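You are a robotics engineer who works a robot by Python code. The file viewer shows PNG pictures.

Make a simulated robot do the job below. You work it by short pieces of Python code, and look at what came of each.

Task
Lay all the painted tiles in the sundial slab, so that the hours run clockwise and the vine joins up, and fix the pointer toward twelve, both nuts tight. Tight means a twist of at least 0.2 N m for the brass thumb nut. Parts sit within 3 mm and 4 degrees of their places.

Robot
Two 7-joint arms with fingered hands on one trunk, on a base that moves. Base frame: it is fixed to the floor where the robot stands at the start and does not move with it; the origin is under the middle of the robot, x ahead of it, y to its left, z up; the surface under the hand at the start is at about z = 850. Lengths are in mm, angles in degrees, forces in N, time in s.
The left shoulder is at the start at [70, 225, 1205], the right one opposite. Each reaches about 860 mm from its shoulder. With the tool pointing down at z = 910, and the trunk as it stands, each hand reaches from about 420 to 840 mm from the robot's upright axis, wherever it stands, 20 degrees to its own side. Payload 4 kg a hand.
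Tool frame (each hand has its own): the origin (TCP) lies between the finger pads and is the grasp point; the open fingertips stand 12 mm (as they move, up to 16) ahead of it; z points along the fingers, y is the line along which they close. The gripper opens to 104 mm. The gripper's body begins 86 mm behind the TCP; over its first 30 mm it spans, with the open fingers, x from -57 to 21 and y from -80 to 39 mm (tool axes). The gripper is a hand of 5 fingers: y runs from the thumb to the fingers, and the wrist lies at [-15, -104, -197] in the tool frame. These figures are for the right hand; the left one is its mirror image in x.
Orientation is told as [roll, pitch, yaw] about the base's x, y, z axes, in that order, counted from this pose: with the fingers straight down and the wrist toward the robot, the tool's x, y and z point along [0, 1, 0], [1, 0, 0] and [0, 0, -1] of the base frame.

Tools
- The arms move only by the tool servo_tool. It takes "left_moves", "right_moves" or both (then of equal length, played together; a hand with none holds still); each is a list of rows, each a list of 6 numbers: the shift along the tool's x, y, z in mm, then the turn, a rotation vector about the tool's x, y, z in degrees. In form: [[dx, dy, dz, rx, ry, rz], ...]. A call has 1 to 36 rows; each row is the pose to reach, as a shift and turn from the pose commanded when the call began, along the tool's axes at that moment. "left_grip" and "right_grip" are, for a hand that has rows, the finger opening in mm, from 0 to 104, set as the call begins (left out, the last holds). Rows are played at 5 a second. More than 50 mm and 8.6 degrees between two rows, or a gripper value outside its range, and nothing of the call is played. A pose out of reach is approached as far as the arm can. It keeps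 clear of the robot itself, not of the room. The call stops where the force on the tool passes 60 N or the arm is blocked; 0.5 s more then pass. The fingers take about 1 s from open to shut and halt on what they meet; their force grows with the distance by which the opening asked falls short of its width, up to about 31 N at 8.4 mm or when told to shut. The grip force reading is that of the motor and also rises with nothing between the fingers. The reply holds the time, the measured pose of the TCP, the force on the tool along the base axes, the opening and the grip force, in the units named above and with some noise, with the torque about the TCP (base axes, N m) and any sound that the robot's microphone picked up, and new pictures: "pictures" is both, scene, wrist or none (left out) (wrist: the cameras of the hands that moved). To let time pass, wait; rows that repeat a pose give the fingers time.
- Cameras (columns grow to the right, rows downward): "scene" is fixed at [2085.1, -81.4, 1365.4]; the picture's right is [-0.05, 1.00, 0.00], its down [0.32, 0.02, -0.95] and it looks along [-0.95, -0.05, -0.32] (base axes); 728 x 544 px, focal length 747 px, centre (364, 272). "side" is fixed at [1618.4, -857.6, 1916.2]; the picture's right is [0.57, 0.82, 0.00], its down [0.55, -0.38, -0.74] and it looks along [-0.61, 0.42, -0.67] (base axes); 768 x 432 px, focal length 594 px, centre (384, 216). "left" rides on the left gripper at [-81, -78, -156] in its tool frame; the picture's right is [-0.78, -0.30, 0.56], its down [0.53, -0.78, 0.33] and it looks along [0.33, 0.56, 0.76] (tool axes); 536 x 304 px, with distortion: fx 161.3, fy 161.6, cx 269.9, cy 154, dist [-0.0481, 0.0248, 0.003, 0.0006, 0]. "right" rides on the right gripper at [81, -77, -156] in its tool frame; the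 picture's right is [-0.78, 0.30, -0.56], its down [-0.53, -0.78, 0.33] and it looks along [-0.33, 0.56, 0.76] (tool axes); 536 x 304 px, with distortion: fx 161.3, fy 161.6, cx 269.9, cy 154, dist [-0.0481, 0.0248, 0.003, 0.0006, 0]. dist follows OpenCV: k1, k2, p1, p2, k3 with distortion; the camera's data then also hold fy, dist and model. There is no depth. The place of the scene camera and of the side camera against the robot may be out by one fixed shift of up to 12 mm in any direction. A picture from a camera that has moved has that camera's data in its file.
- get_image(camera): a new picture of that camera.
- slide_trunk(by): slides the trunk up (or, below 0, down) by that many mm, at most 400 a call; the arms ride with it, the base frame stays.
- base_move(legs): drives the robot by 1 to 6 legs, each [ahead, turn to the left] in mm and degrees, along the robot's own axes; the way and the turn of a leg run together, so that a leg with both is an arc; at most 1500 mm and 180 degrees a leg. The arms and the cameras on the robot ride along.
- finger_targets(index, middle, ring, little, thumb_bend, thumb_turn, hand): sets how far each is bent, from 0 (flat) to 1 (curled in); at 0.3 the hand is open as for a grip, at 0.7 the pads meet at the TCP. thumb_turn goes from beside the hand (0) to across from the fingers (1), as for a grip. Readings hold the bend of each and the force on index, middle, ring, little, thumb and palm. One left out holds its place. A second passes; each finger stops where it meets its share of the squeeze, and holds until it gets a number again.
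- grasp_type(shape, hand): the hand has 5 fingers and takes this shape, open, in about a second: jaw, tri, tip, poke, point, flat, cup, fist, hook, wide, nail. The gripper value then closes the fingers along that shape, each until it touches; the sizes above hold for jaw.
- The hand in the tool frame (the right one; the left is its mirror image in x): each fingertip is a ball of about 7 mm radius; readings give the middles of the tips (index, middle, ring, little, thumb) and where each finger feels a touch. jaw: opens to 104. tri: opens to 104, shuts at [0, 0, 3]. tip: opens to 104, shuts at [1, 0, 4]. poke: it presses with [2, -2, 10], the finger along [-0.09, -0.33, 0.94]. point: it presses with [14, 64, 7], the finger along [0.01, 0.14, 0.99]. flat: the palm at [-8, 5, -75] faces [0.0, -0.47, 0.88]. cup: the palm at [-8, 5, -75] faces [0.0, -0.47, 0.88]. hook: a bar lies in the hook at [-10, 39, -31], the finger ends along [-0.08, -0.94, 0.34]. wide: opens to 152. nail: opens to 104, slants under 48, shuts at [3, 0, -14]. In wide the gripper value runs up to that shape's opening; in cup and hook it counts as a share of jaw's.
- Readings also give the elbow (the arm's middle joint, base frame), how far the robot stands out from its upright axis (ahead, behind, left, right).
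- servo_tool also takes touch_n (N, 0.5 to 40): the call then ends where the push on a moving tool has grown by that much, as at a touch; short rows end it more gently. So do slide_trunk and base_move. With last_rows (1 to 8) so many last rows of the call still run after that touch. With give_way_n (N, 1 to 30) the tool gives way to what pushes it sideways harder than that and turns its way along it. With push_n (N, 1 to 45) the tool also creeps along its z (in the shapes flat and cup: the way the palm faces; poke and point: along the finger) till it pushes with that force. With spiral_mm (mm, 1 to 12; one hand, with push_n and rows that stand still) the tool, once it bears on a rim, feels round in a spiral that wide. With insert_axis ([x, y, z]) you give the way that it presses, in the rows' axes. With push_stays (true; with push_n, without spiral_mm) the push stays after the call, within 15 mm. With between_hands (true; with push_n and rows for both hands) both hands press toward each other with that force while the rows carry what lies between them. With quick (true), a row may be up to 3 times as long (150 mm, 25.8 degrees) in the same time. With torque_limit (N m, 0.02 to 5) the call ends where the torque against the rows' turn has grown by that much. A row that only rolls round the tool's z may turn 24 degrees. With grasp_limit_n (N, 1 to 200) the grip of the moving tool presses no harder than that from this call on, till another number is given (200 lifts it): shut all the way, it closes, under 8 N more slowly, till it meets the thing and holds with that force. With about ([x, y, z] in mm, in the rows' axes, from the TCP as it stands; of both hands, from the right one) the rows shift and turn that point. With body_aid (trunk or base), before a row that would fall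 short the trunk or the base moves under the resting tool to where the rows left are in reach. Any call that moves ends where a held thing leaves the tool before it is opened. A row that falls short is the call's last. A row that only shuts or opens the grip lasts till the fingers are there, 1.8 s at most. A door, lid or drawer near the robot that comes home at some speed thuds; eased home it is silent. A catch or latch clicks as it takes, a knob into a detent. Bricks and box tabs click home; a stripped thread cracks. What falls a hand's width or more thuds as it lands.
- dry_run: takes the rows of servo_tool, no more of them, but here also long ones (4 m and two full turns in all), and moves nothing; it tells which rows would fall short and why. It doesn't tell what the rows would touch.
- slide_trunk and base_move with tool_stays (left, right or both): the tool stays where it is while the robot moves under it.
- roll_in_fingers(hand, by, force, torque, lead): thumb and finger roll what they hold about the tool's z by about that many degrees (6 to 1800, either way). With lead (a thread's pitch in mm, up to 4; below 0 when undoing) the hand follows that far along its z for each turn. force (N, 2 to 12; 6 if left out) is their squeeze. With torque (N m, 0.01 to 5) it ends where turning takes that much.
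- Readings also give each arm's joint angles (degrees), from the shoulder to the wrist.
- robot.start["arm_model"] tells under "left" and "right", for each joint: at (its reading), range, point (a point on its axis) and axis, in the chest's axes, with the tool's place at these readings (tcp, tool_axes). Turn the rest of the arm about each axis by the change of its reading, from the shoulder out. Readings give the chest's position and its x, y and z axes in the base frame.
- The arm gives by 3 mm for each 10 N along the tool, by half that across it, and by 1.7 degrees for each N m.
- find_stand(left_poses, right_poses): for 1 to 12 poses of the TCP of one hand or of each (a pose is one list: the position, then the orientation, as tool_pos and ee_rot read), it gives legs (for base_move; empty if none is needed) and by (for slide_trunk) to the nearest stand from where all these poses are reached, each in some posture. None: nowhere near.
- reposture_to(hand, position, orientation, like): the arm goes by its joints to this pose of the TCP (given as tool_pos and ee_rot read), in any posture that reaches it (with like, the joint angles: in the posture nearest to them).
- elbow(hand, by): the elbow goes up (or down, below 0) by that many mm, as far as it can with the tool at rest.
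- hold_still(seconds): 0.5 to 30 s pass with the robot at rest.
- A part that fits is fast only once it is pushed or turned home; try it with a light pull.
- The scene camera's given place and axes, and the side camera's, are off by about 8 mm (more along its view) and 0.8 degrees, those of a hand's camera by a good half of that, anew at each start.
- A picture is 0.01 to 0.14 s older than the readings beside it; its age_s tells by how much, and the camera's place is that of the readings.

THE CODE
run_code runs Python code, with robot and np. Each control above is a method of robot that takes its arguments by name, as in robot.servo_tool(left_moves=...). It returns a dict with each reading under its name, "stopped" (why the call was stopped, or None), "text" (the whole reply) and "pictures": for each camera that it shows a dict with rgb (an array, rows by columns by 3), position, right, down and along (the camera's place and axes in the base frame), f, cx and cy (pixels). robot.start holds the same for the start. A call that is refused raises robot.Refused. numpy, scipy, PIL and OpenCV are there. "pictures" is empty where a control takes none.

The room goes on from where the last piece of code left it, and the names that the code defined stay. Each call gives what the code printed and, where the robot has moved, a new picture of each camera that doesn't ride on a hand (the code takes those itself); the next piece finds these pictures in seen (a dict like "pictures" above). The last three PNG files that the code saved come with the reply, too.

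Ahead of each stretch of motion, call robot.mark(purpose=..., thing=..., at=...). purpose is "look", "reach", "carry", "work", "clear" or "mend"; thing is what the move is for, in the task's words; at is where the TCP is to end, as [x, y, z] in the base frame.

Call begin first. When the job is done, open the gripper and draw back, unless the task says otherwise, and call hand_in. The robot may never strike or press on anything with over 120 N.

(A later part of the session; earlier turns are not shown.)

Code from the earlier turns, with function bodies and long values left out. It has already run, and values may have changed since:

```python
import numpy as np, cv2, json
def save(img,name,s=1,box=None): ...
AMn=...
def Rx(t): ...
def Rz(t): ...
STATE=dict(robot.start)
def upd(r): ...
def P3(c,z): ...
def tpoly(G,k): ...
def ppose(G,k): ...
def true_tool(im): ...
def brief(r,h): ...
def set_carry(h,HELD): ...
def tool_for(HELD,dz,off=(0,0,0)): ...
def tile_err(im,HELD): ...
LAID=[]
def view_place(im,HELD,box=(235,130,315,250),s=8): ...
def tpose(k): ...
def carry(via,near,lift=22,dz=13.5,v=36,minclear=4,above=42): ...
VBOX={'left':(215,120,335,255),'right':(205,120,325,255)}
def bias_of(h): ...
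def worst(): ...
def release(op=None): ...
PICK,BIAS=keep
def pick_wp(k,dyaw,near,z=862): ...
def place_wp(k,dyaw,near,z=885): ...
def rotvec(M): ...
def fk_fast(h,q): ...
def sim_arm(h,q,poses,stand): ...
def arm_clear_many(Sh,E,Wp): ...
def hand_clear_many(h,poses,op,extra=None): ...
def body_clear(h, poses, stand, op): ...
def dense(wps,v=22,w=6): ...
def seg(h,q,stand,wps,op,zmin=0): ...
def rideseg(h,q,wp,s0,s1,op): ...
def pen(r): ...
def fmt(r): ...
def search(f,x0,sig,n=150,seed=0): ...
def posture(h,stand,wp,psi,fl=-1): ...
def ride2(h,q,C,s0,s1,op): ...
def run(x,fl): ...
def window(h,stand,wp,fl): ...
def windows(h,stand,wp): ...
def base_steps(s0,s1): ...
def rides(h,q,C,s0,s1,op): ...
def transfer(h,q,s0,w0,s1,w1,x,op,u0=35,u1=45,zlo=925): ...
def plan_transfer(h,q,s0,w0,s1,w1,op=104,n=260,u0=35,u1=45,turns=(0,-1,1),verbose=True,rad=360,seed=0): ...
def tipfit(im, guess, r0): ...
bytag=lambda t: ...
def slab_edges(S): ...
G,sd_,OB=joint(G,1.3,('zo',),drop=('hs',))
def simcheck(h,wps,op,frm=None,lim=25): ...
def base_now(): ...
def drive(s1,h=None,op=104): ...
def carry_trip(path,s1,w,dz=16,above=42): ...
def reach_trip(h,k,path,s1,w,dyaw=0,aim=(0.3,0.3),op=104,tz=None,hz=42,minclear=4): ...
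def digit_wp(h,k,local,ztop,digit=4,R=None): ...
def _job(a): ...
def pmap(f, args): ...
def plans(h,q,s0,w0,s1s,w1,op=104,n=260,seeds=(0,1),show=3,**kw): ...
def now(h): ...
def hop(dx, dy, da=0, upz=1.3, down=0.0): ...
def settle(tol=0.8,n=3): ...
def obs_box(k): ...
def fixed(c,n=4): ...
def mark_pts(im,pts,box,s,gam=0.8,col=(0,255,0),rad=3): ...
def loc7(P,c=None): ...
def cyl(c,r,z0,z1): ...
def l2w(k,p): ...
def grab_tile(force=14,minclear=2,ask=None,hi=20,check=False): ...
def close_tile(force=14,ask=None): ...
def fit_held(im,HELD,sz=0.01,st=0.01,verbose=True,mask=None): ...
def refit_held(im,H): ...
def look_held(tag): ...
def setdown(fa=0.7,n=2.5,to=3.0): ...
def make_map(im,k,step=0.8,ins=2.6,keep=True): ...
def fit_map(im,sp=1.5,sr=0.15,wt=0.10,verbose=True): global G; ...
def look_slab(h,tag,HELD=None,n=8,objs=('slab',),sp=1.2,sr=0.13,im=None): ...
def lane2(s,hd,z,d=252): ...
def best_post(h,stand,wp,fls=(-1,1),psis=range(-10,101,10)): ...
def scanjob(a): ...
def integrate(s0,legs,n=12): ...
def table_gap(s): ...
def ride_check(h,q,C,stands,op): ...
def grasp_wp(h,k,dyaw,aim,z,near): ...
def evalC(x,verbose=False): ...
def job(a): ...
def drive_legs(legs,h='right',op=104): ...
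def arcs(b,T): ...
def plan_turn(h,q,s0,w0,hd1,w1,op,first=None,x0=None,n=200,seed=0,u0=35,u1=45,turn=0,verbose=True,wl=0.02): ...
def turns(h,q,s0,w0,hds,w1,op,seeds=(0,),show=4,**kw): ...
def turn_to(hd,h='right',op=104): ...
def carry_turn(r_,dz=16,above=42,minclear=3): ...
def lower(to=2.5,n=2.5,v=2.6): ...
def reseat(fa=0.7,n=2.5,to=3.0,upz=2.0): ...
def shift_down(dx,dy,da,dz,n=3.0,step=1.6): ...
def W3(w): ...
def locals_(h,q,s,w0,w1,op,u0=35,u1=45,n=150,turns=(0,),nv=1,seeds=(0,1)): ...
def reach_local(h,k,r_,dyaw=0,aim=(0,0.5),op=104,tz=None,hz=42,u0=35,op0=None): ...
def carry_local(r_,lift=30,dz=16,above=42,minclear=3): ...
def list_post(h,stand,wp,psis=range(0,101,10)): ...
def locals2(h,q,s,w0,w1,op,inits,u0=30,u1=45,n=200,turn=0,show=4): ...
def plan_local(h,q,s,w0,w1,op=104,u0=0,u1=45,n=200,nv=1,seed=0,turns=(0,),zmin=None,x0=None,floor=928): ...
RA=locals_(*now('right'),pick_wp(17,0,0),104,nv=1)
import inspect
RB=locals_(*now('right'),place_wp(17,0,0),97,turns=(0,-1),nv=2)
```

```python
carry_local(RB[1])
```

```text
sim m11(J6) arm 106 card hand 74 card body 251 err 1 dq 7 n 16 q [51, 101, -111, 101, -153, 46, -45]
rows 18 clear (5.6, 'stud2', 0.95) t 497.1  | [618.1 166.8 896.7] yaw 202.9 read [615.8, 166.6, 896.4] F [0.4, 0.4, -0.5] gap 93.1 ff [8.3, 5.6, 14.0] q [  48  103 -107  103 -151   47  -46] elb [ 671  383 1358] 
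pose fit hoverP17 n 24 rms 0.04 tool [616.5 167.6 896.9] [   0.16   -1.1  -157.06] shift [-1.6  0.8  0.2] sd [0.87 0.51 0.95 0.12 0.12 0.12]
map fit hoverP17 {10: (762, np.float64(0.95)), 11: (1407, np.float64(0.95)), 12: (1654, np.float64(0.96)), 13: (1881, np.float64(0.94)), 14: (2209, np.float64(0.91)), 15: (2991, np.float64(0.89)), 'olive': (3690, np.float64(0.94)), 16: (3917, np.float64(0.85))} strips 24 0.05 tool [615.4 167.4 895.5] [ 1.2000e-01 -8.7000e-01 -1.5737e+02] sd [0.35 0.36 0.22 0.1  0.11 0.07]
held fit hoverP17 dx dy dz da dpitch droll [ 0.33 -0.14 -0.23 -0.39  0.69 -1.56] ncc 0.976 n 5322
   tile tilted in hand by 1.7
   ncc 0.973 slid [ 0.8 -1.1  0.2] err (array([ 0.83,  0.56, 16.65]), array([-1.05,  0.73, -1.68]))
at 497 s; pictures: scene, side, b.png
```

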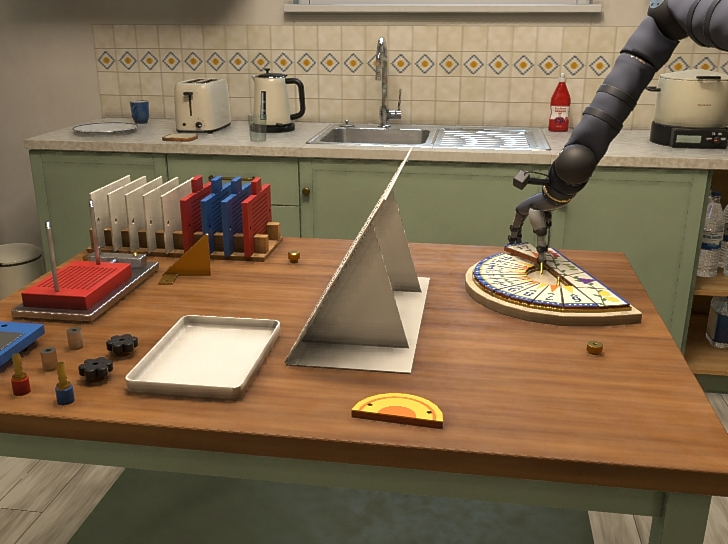

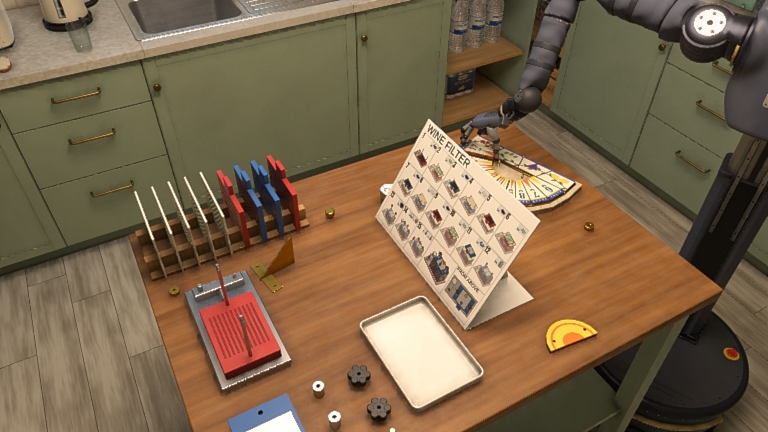

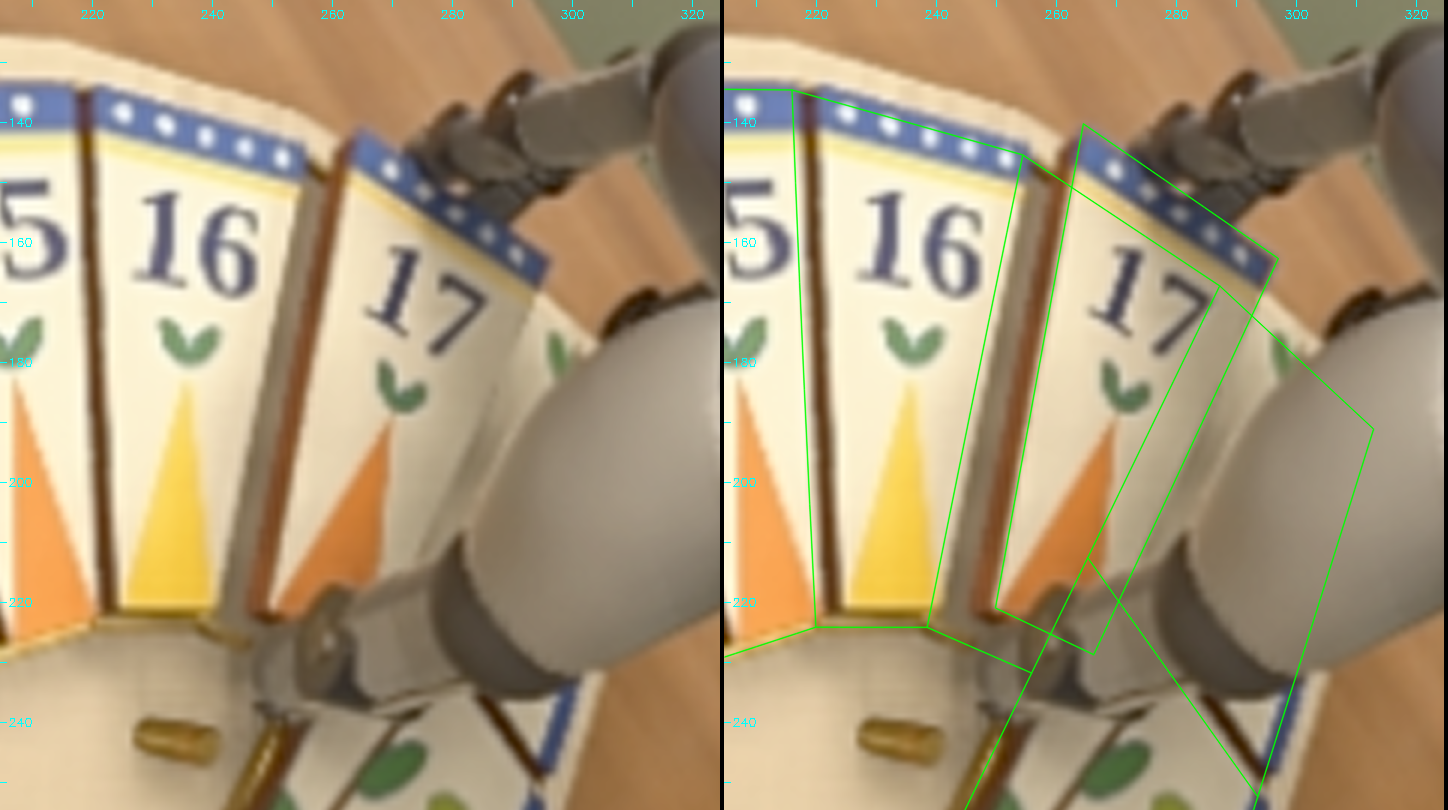

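```python
e=lower(); print(worst())
```

```text
rows 6 clear (7.7, 'stud2', 0.0) t 498.8 stopped in row 6 (right hand): the force on the tool changed by as much as was asked; the  | [617.9 168.  886.8] yaw 203.9 read [615.8, 168.7, 887.0] F [0.5, -0.6, 0.2] gap 93.0 ff [8.4, 5.5, 13.8] q [  48  102 -109  102 -156   45  -41] elb [ 670  379 1355] 
pose fit touchP17 n 25 rms 0.05 tool [616.1 169.2 886.8] [   1.38   -1.5  -156.08] shift [-1.8  1.3 -0. ] sd [0.87 0.51 0.94 0.12 0.12 0.12]
map fit touchP17 {10: (686, np.float64(0.93)), 11: (1287, np.float64(0.95)), 12: (1654, np.float64(0.96)), 13: (1881, np.float64(0.93)), 14: (2209, np.float64(0.91)), 15: (2991, np.float64(0.89)), 'olive': (3596, np.float64(0.94)), 16: (3909, np.float64(0.83))} strips 25 0.05 tool [615.1 169.3 885.5] [   1.46   -1.27 -156.4 ] sd [0.32 0.34 0.21 0.1  0.11 0.07]
   ncc 0.966 slid [-0.2  0.  -0. ] err (array([ 0.37, -1.54,  6.62]), array([ 0.48,  0.3 , -0.35]))
1.7965380805870255
at 499 s; pictures: scene, side, b.png
```

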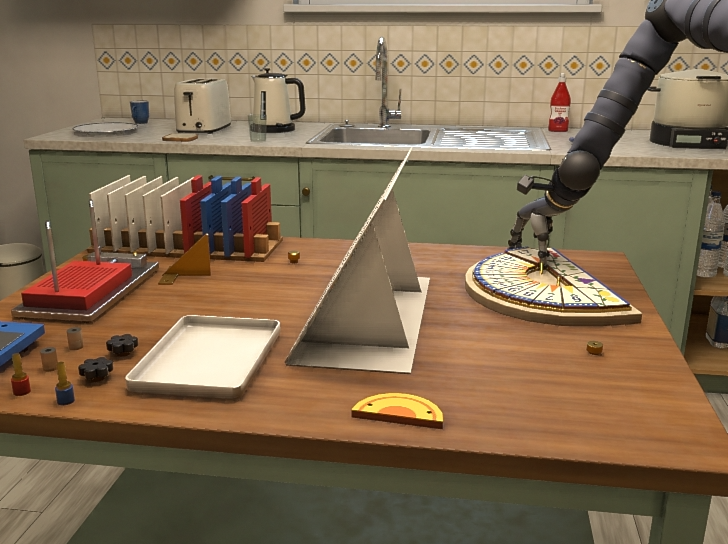

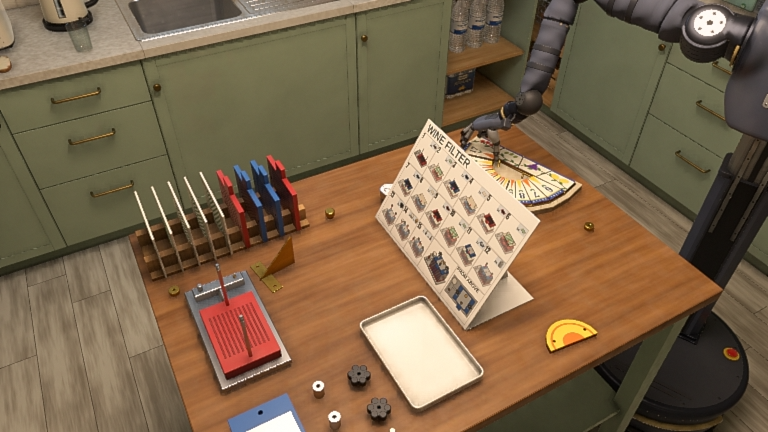

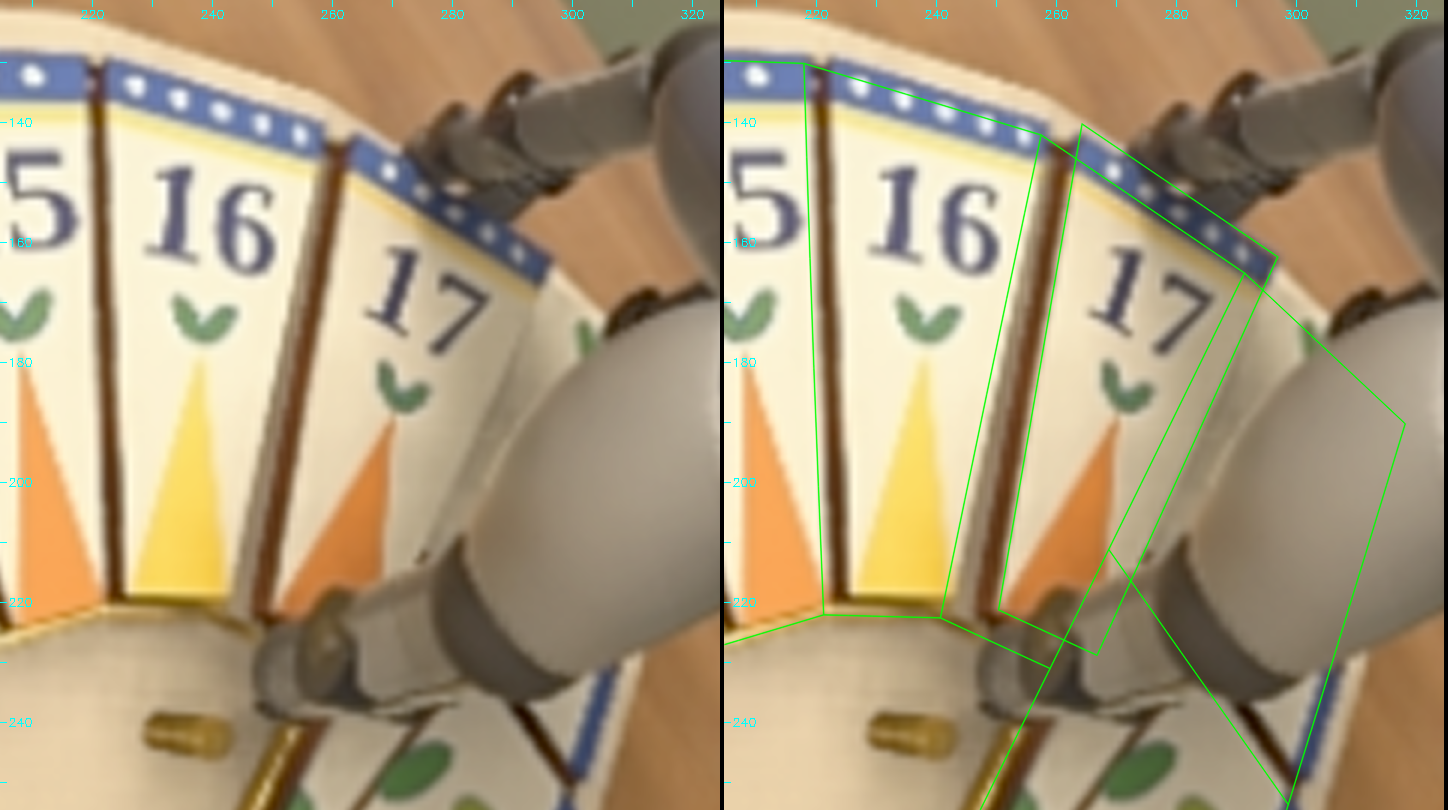

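```python
print(STATE['right_touch'])
robot.mark(purpose='carry',thing='painted tile 17',at=[616.0,167.5,883.5])
e=shift_down(0.0,1.3,-0.3,3.6)
```

```text
[[9.3, 48.8, 1.9], [-10.1, 49.4, 4.7], None, None, [0.5, -47.8, -0.4]]
t 500.4 stopped in row 4 (right hand): the force on the tool changed by as much as was asked; the  | [619.4 168.2 885.6] yaw 203.6 read [616.6, 168.3, 887.3] F [0.9, -0.4, 1.7] gap 93.2 ff [8.0, 5.6, 13.6] q [  48  101 -109  102 -156   46  -40] elb [ 668  376 1352] 
pose fit setP17 n 25 rms 0.06 tool [616.6 168.7 886.3] [   1.58   -1.65 -156.33] shift [-2.8  0.5  0.6] sd [0.86 0.51 0.94 0.12 0.12 0.12]
map fit setP17 {10: (657, np.float64(0.93)), 11: (1302, np.float64(0.95)), 12: (1654, np.float64(0.95)), 13: (1881, np.float64(0.93)), 14: (2209, np.float64(0.91)), 15: (2991, np.float64(0.89)), 'olive': (3606, np.float64(0.94)), 16: (3885, np.float64(0.84))} strips 25 0.05 tool [615.4 168.6 884.8] [   1.62   -1.43 -156.66] sd [0.32 0.33 0.21 0.1  0.11 0.07]
   ncc 0.936 slid [ 0.1 -0.1 -0. ] err (array([ 0.27, -0.68,  5.97]), array([ 0.69,  0.13, -0.19]))
   worst 1.13 [[9.3, 48.5, 3.3], [-9.9, 47.9, 3.9], None, None, [0.0, -48.3, -0.4]]
at 500 s; pictures: scene, side, b.png
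```

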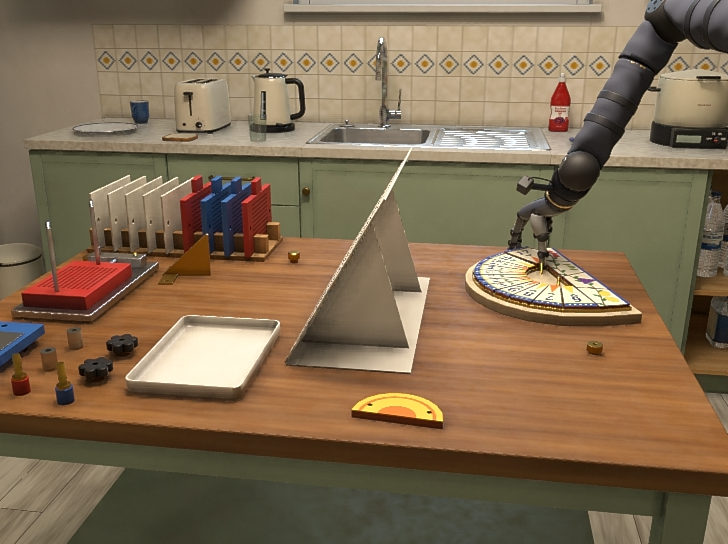

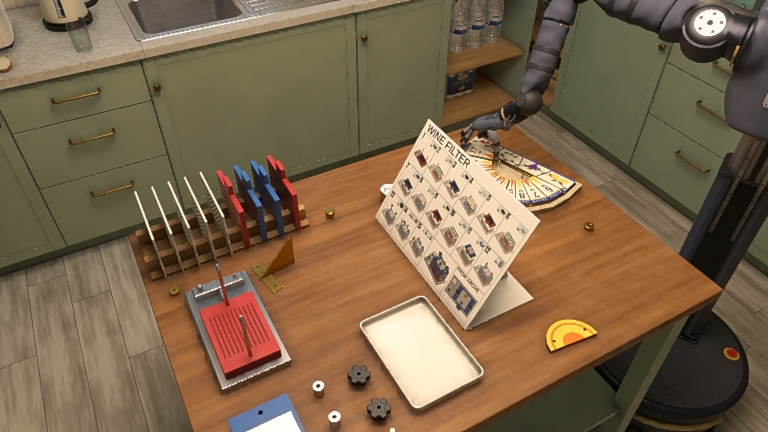

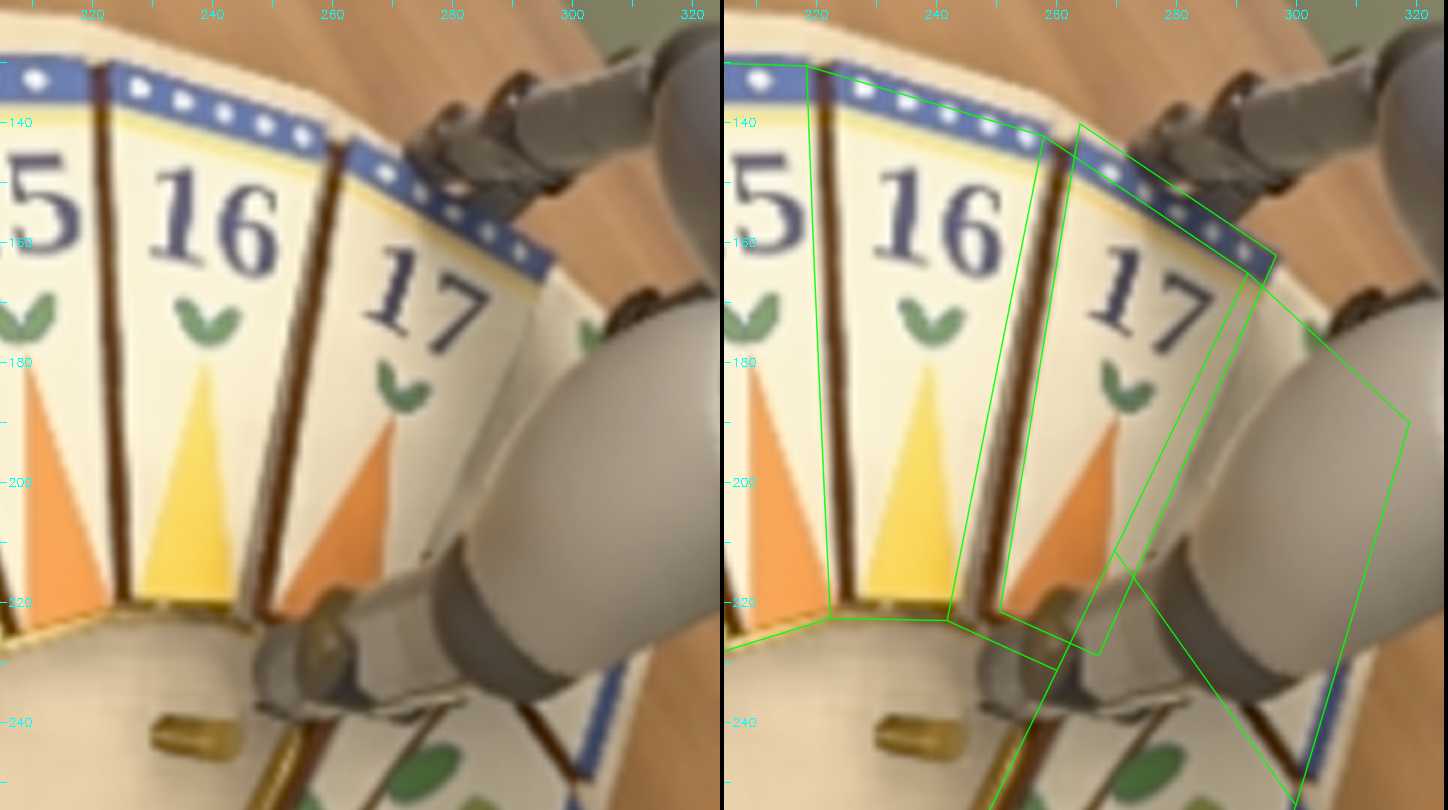

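```python
im=PICK['im']; H=PICK['H']
H2=fit_held(im,H,sz=1.0,st=4); H2=fit_held(im,H2,sz=1.0,st=4)
print(tile_err(im,H2))
save(view_place(im,H2,VBOX['right'],6),'b.png')
p,R=true_tool(im); c,a=ppose(G,17); Rw=Rz(np.radians(a))
poly=tpoly(G,17)
for v in poly:
    w=p+R@(H2[1]+H2[2]@np.array([v[0],v[1],-G['th']])); l=Rw.T@(w-P3(c,G['zf'])); print(np.round(v,1),np.round(l-[v[0],v[1],0],2))
```

```text
held fit setP17 dx dy dz da dpitch droll [ 0.32 -0.05 -0.15 -0.71  0.7  -5.09] ncc 0.974 n 5345
held fit setP17 dx dy dz da dpitch droll [ 0.03 -0.01 -0.04 -0.01 -0.02 -0.05] ncc 0.974 n 5400
(array([ 0.62, -0.74,  5.79]), array([-0.02,  0.75, -5.35]))
[-48.2 -10.1] [ 0.49 -1.55  7.4 ]
[ 48.2 -28.4] [ 0.48 -1.63  7.85]
[48.2 28.4] [ 0.5  -1.87  2.56]
[-48.2  10.1] [ 0.5  -1.64  5.52]
at 500 s; pictures: b.png
```

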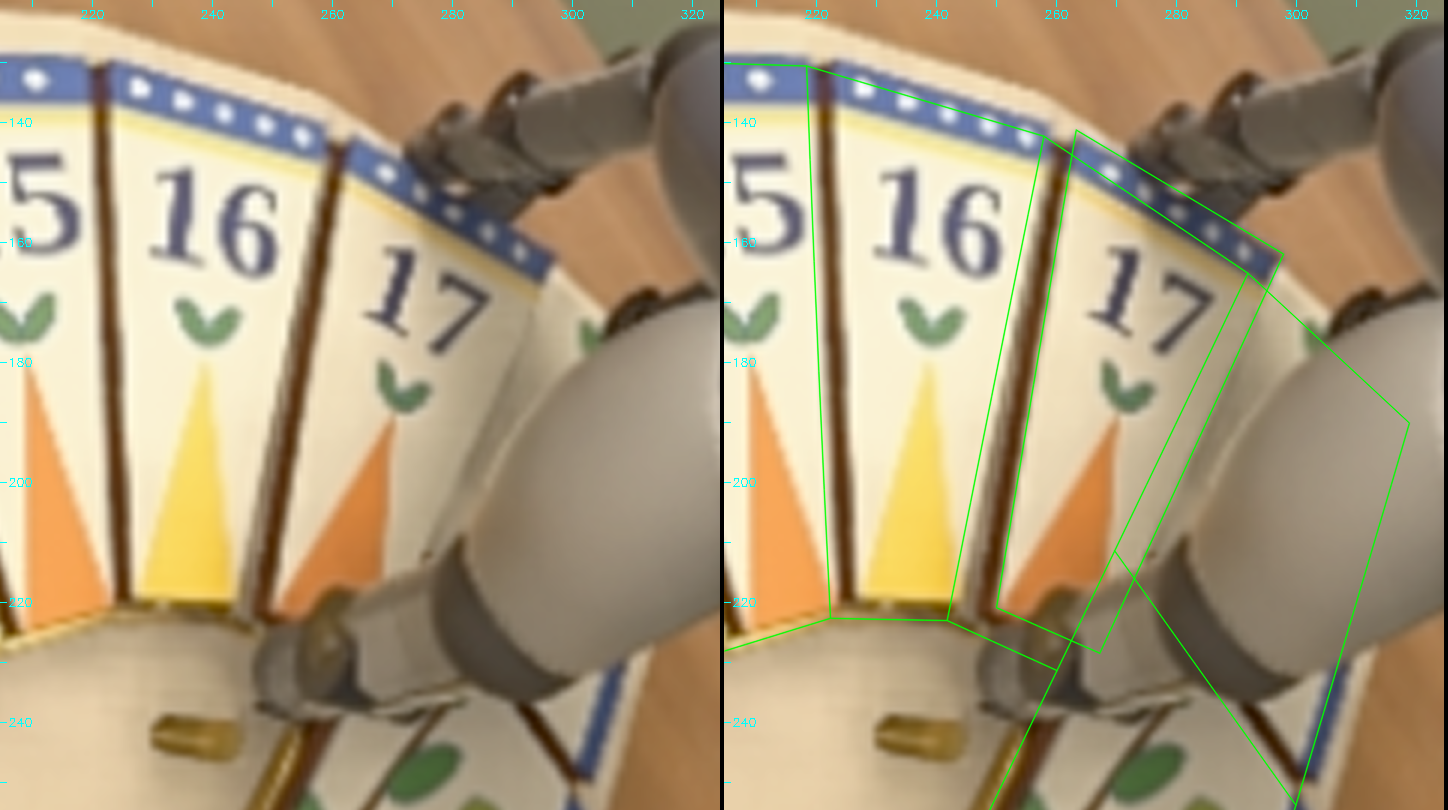

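```python
PICK['H']=H2; set_carry('right',H2)
h='right'; p,R=true_tool(PICK['im']); Rw=Rz(np.radians(ppose(G,17)[1]))
d=R.T@Rw@np.array([-0.1,1.7,0.]); dn=R.T@np.array([0,0,-1.])
rows=[np.r_[0.4*d-1.6*dn,0,0,0],np.r_[d-1.6*dn,0,0,0],np.r_[d-0.2*dn,0,0,0],np.r_[d+1.2*dn,0,0,0],np.r_[d+2.4*dn,0,0,0]]
r=upd(robot.servo_tool(right_moves=[[float(v) for v in x] for x in rows],touch_n=3.0)); brief(r,h); e=look_held('setP17')
def corners(k=None):
    im=PICK['im']; k=PICK['k']; H2=fit_held(im,PICK['H'],sz=1.0,st=4); H2=fit_held(im,H2,sz=1.0,st=4); print(tile_err(im,H2))
    p,R=true_tool(im); c,a=ppose(G,k); Rw=Rz(np.radians(a)); poly=tpoly(G,k)
    for v in (poly if len(poly)<7 else poly[::max(1,len(poly)//4)]):
        w=p+R@(H2[1]+H2[2]@np.array([v[0],v[1],-G['th']])); l=Rw.T@(w-P3(c,G['zf'])); print(np.round(v,1),np.round(l-[v[0],v[1],0],2))
    return H2
H2=corners()
```

```text
t 501.9  | [619.3 166.3 884.8] yaw 203.6 read [618.2, 167.1, 883.8] F [-0.4, 0.2, 0.0] gap 94.1 ff [9.2, 5.6, 14.8] q [  48  101 -109  102 -157   46  -40] elb [ 669  377 1349] 
pose fit setP17 n 25 rms 0.04 tool [618.1 167.4 884.5] [   1.54   -1.84 -156.38] shift [-1.2  1.1 -0.3] sd [0.86 0.51 0.94 0.12 0.12 0.12]
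map fit setP17 {10: (689, np.float64(0.93)), 11: (1349, np.float64(0.94)), 12: (1654, np.float64(0.95)), 13: (1881, np.float64(0.93)), 14: (2209, np.float64(0.92)), 15: (2991, np.float64(0.89)), 'olive': (3625, np.float64(0.95)), 16: (3543, np.float64(0.82))} strips 25 0.05 tool [616.9 167.  882.3] [   1.63   -1.66 -156.7 ] sd [0.32 0.32 0.2  0.1  0.11 0.07]
   ncc 0.959 slid [ 0.2 -0.6  0. ] err (array([-0.7 ,  1.58,  3.29]), array([-0.27,  0.53, -5.34]))
held fit setP17 dx dy dz da dpitch droll [ 0.32 -0.19 -0.32  0.14  0.34  2.18] ncc 0.971 n 5384
held fit setP17 dx dy dz da dpitch droll [ 0.09 -0.08 -0.17  0.03 -0.09  0.02] ncc 0.971 n 5389
(array([-0.3 ,  1.28,  2.82]), array([-0.11,  0.77, -3.14]))
[-48.2 -10.1] [-0.45  0.88  4.04]
[ 48.2 -28.4] [-0.5   0.64  3.75]
[48.2 28.4] [-0.38  0.55  0.64]
[-48.2  10.1] [-0.41  0.85  2.93]
at 502 s; pictures: scene, side, b.png
```

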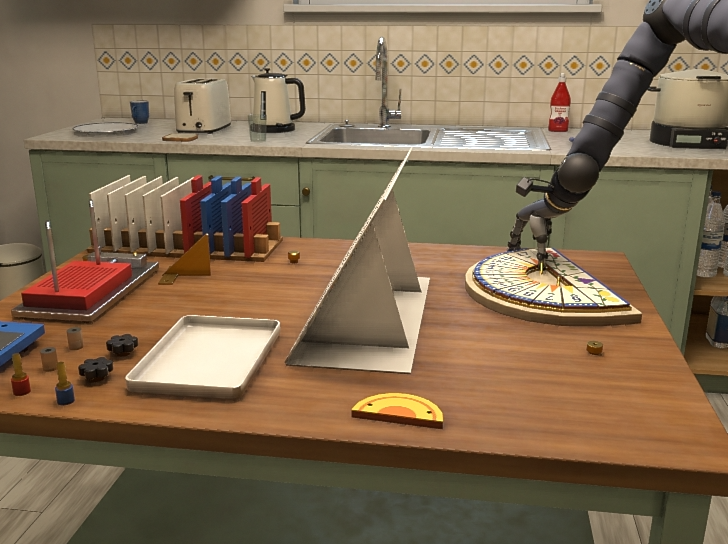

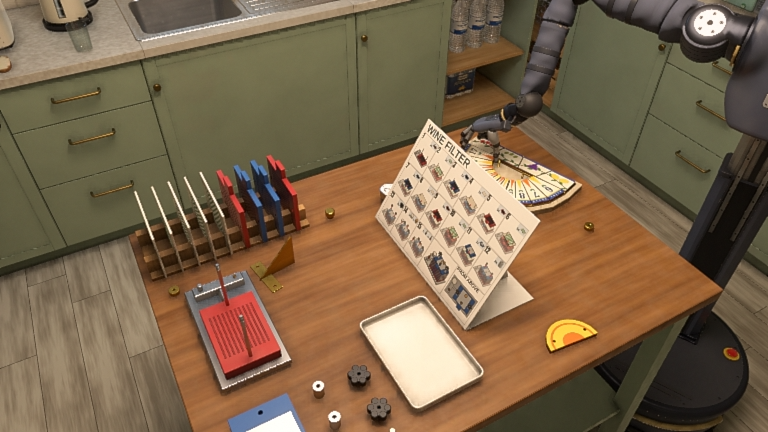

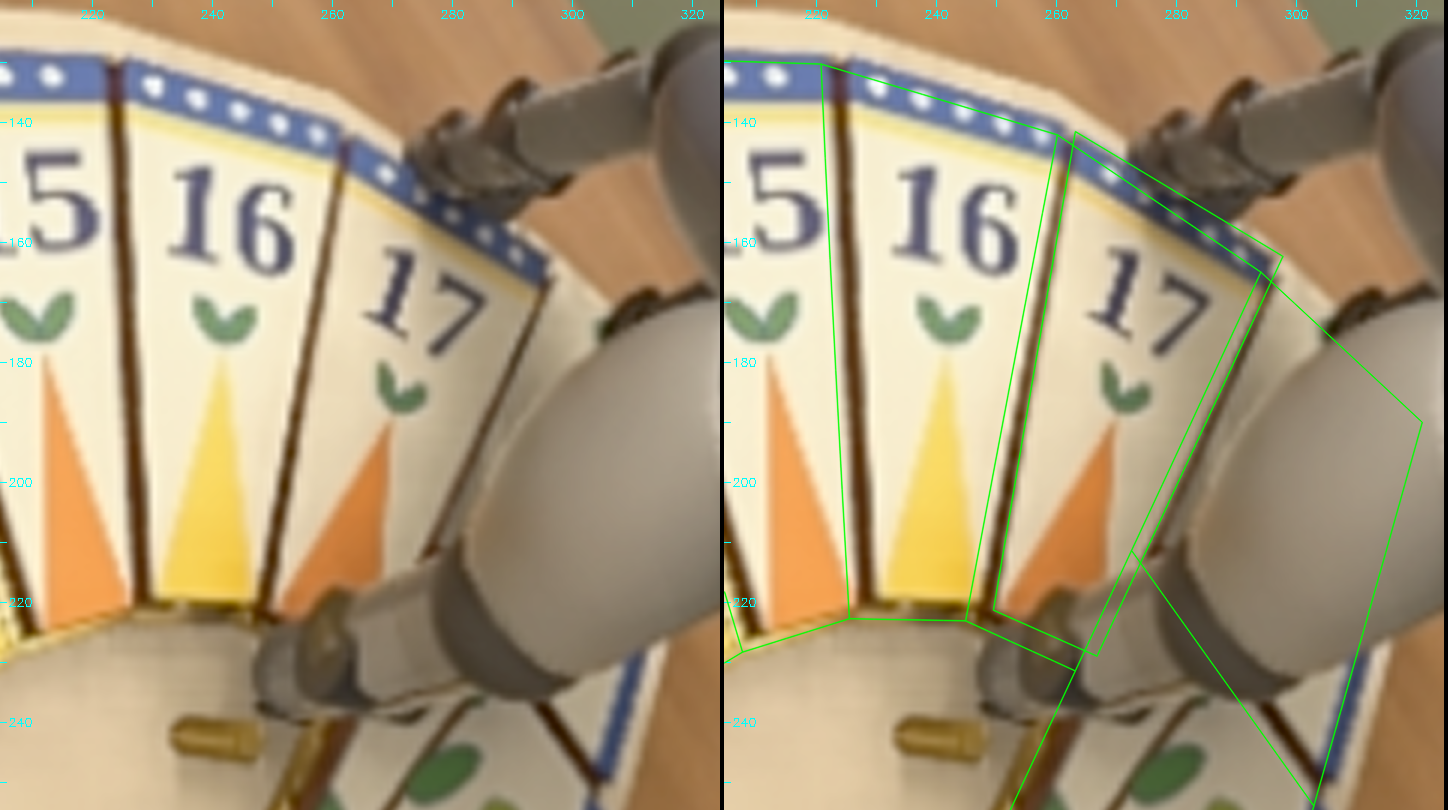

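```python
PICK['H']=H2
im=release()
print(type(im))
```

```text
t 507.4  | [619.  166.3 884.8] yaw 203.6 read [618.1, 167.1, 883.8] F [0.1, -0.3, 0.0] gap 97.3 ff [0.0, 0.0, 0.1] q [  48  101 -109  102 -156   46  -40] elb [ 669  377 1349] 
pose fit rel17 n 27 rms 0.04 tool [617.9 167.4 884.4] [   1.54   -1.81 -156.37] shift [-1.2  1.1 -0.4] sd [0.79 0.51 0.88 0.12 0.12 0.12]
map fit rel17 {10: (678, np.float64(0.92)), 11: (1342, np.float64(0.94)), 12: (1654, np.float64(0.95)), 13: (1881, np.float64(0.93)), 14: (2209, np.float64(0.92)), 15: (2991, np.float64(0.89)), 'olive': (3331, np.float64(0.94)), 16: (3917, np.float64(0.83))} strips 27 0.08 tool [616.7 166.9 882.3] [   1.61   -1.63 -156.66] sd [0.32 0.32 0.2  0.09 0.1  0.07]
held fit rel17 dx dy dz da dpitch droll [-0.07  0.88  0.77 -0.14  0.43  0.07] ncc 0.972 n 5915
laid 17 (array([-0.07,  0.88,  0.77]), array([-0.14,  0.43,  0.07]))
<class 'dict'>
at 509 s; pictures: scene, side, c.png
```

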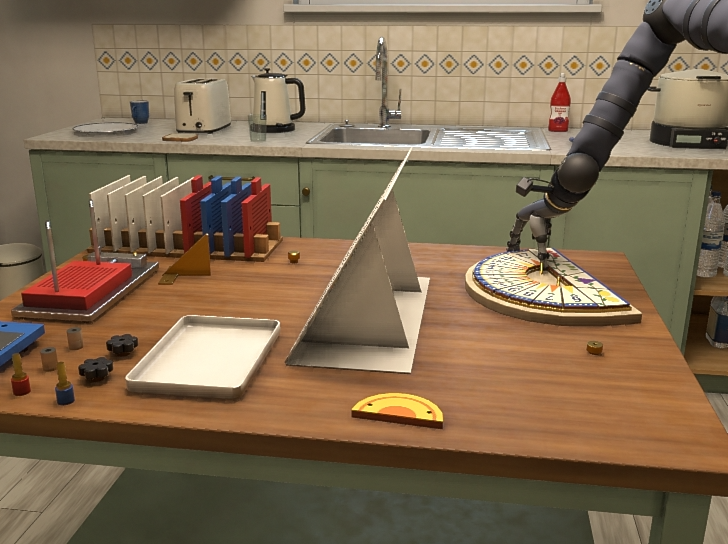

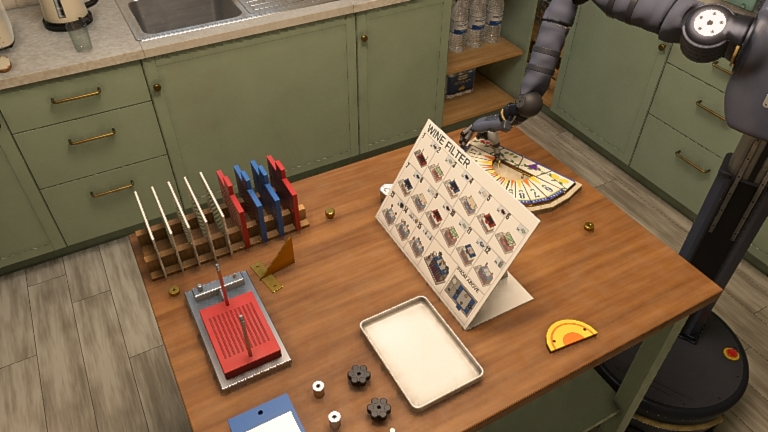

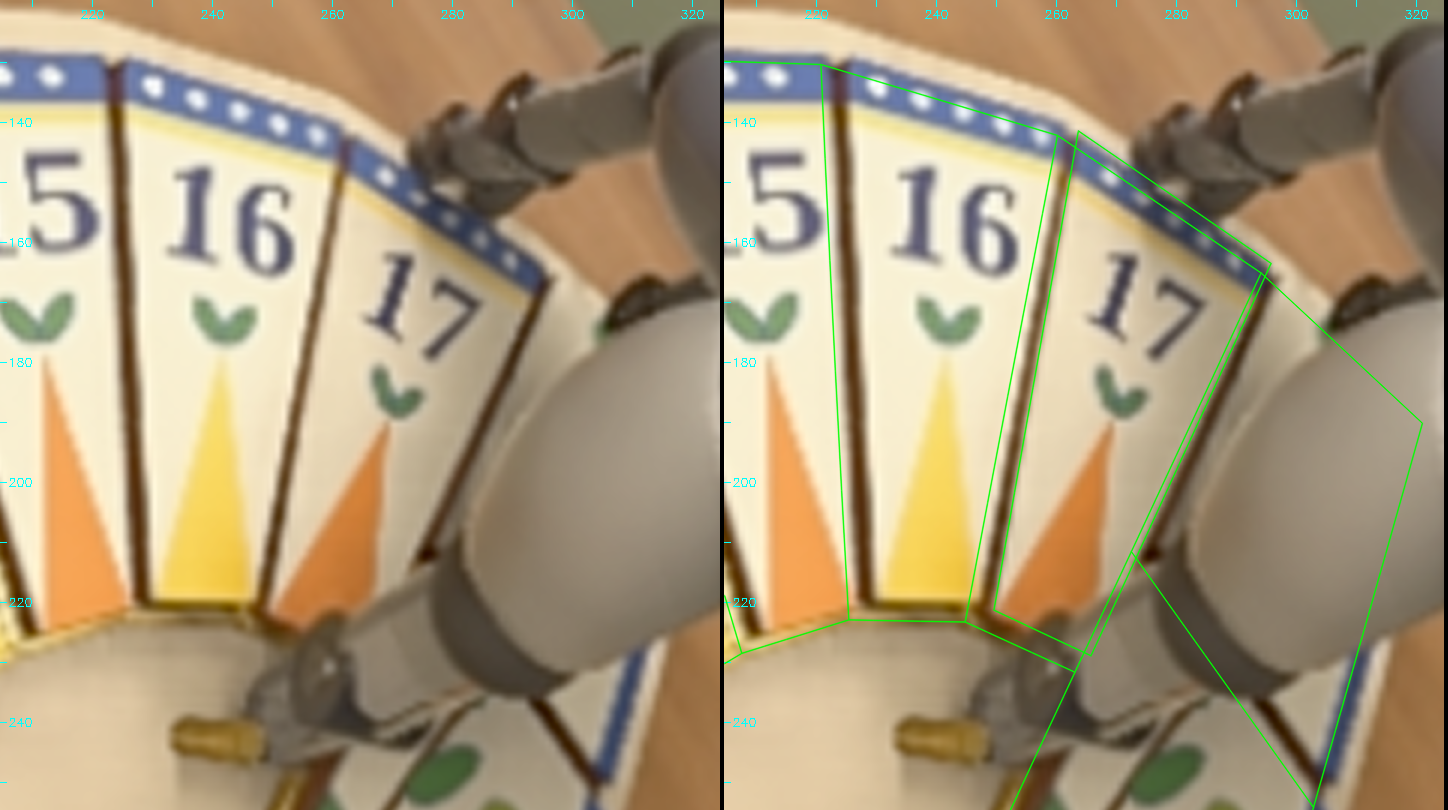

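```python
make_map(im,17); print(LAID)
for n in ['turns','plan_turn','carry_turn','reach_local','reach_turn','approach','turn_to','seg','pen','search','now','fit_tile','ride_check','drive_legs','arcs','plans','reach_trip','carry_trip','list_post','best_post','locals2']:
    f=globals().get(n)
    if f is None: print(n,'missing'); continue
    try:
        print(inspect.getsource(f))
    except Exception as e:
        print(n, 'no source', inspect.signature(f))
```

```text
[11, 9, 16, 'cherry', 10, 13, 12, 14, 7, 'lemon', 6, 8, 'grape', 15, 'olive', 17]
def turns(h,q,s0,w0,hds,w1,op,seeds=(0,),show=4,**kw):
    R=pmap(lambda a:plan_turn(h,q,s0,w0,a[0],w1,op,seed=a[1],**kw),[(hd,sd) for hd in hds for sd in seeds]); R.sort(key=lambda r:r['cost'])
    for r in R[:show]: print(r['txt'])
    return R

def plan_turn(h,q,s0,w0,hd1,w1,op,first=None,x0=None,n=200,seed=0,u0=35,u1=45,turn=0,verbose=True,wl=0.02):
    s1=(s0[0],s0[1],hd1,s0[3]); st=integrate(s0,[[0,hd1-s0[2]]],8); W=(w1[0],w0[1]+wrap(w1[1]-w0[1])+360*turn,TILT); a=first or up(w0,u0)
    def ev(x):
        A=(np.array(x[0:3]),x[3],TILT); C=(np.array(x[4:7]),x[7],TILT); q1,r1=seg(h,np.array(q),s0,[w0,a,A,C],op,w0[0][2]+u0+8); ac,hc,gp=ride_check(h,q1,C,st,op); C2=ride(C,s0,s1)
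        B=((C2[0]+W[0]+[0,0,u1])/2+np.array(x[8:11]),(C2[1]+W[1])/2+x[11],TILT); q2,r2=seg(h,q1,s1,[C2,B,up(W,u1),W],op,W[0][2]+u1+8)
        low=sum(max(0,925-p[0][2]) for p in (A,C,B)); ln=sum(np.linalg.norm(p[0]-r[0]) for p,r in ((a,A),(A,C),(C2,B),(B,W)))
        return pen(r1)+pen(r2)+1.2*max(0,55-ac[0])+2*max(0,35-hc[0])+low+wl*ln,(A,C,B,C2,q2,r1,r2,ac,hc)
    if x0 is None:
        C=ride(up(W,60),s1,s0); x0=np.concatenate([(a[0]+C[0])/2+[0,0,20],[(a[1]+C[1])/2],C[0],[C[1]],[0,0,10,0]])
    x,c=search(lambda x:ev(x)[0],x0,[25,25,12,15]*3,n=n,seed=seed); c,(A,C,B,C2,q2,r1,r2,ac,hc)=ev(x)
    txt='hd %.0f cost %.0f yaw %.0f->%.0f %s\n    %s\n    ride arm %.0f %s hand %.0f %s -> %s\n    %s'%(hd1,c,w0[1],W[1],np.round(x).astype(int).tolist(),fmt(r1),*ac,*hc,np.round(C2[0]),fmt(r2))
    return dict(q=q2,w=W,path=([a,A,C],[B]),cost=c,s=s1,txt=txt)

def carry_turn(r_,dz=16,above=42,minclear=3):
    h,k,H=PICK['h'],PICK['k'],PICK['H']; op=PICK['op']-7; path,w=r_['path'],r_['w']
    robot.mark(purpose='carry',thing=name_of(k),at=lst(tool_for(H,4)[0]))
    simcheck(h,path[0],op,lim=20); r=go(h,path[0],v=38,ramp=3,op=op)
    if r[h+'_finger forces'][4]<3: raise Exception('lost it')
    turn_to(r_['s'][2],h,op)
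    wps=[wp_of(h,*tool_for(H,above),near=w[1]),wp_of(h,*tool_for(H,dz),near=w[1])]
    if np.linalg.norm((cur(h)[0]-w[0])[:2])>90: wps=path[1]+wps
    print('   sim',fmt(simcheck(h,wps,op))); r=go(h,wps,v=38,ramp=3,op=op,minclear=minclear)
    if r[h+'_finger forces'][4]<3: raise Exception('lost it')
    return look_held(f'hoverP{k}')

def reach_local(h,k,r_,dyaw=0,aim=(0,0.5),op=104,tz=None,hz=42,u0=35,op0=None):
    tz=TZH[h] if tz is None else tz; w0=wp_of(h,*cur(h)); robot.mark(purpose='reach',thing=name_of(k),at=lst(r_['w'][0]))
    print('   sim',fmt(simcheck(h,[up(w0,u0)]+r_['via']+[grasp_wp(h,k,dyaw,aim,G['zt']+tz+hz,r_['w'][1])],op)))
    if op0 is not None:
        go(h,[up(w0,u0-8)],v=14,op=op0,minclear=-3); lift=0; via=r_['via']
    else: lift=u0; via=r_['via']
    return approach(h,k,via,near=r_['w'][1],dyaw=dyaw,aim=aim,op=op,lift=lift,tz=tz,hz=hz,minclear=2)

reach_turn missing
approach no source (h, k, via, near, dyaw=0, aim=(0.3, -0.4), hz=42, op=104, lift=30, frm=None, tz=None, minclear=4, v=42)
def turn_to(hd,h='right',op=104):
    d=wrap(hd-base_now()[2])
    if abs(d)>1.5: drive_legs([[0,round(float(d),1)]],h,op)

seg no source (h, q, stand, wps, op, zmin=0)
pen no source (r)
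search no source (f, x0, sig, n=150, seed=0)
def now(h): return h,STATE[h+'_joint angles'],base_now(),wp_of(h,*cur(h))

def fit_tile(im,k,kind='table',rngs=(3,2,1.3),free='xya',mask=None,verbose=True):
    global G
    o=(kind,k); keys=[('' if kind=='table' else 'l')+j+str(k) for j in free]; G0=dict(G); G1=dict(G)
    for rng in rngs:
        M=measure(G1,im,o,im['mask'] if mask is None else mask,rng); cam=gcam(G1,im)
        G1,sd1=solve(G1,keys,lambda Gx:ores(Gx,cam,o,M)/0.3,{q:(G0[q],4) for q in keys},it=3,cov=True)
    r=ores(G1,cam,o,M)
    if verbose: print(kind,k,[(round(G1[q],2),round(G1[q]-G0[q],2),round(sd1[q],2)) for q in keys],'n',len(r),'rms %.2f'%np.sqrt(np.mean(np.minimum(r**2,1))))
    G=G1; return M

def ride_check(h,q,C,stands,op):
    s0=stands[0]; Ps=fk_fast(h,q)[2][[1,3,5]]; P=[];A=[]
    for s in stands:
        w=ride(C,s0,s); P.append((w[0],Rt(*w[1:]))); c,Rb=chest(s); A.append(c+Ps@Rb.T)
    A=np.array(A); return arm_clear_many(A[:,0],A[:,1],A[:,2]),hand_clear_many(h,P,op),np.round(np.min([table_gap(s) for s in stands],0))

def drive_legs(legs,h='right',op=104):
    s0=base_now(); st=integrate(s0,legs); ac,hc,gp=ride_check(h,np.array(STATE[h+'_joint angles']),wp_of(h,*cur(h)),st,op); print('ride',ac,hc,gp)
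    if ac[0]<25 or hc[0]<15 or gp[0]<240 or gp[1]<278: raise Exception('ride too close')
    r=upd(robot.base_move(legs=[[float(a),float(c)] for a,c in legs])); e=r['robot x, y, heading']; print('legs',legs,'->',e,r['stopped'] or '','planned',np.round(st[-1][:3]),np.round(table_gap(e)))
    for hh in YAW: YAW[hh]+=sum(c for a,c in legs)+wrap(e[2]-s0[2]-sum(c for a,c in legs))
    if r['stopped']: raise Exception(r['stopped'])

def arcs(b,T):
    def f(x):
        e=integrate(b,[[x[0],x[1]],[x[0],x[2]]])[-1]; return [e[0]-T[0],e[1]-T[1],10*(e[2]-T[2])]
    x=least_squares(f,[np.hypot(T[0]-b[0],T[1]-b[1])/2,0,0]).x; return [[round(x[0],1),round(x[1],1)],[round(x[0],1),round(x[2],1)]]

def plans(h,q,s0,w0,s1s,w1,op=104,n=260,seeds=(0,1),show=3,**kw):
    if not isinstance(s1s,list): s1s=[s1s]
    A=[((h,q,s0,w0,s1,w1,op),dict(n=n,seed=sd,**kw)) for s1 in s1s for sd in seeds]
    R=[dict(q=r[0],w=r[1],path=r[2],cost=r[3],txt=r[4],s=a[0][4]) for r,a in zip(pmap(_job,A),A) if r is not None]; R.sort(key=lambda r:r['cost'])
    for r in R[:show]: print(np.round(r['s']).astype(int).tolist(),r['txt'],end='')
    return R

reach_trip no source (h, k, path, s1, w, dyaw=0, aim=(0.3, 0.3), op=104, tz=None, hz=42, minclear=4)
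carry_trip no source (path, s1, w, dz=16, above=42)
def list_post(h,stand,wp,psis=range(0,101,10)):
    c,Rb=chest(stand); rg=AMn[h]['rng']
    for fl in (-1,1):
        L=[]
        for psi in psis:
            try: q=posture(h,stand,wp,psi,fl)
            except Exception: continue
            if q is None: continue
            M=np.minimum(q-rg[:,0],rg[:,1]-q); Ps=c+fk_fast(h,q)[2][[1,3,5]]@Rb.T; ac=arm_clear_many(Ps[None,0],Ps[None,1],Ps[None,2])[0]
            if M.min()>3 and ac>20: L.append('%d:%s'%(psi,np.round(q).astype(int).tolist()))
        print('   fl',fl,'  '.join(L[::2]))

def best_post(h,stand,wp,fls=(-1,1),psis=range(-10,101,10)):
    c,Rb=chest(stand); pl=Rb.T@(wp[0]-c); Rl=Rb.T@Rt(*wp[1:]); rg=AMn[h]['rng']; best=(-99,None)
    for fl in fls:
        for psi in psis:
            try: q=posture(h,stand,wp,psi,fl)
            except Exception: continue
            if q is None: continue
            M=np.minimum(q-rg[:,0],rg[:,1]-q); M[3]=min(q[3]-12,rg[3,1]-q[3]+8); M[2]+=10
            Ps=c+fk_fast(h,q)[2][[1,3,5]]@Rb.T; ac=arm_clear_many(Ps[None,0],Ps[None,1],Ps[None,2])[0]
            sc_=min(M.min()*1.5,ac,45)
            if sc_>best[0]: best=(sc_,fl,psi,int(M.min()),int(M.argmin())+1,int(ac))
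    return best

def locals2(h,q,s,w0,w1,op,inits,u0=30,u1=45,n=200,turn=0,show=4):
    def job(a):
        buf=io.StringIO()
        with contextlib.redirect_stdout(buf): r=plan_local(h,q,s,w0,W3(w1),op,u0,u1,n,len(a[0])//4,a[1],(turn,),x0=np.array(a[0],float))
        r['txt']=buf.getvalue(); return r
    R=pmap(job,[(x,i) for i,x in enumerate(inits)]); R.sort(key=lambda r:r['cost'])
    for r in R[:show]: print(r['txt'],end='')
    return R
at 509 s; pictures: none, as the robot has not moved
```

```python
s=base_now(); print(s, STATE['right_joint angles'], ppose(G,'sun'), tpose('sun'))
print(np.round(tpoly(G,'sun'),1))
for dy in (0,180):
    for hd in (-30,-40,-50,-60,-70,-80):
        st=(s[0],s[1],hd,s[3])
        print(dy,hd,'pick',best_post('right',st,W3(pick_wp('sun',dy,0))),'place',best_post('right',st,W3(place_wp('sun',dy,0))))
print(AMn['right']['rng'])
```

```text
(1175.5, 598.3, -69.8, 1325.2) [47.8, 100.8, -109.0, 101.6, -156.5, 46.0, -39.9] (array([725.36144334, 181.60833515]), np.float64(-77.06677234454884)) (array([1200.42915885,  -88.42808878]), np.float64(169.14989537020261))
[[-29.6 -60.7]
 [ -9.2 -56.9]
 [  8.  -46.6]
 [ 19.  -34.4]
 [ 25.3 -22.4]
 [ 28.6 -11. ]
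 [ 29.6   0. ]
 [ 28.6  11. ]
 [ 25.3  22.4]
 [ 19.   34.4]
 [  8.   46.6]
 [ -9.2  56.9]
 [-29.6  60.7]]
0 -30 pick (45, 1, 50, 32, 3, 75) place (np.float64(-7.677944247382527), -1, 20, -5, 2, 140)
0 -40 pick (np.float64(44.463464550659694), 1, 50, 29, 3, 86) place (np.float64(4.938883724215387), -1, 20, 3, 3, 140)
0 -50 pick (np.float64(37.189863302789334), 1, 50, 24, 4, 95) place (np.float64(17.583782279450574), -1, 30, 11, 3, 140)
0 -60 pick (-99, None) place (45, 1, 0, 40, 2, 140)
0 -70 pick (-99, None) place (45, 1, 20, 43, 2, 140)
0 -80 pick (-99, None) place (45, -1, 40, 34, 7, 140)
180 -30 pick (np.float64(-17.049005285058968), -1, -10, -4, 3, -17) place (np.float64(18.84694428462484), 1, 40, 12, 2, 116)
180 -40 pick (np.float64(-17.049005285058826), -1, -10, -9, 3, -17) place (45, 1, -10, 46, 2, 116)
180 -50 pick (np.float64(-17.04900528505884), -1, 20, -7, 3, -17) place (45, 1, 20, 45, 2, 116)
180 -60 pick (np.float64(-17.049005285059152), -1, 30, 5, 3, -17) place (45, 1, 40, 42, 6, 116)
180 -70 pick (np.float64(-17.049005285059053), -1, 20, -3, 3, -17) place (np.float64(42.29009722029559), 1, 60, 28, 6, 116)
180 -80 pick (-99, None) place (np.float64(41.27781899698539), 1, 60, 27, 6, 116)
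[[ -66.  170.]
 [ -23.  147.]
 [-147.  147.]
 [   2.  144.]
 [-164.  164.]
 [-115.  115.]
 [-172.  172.]]
at 509 s; pictures: none, as the robot has not moved
```

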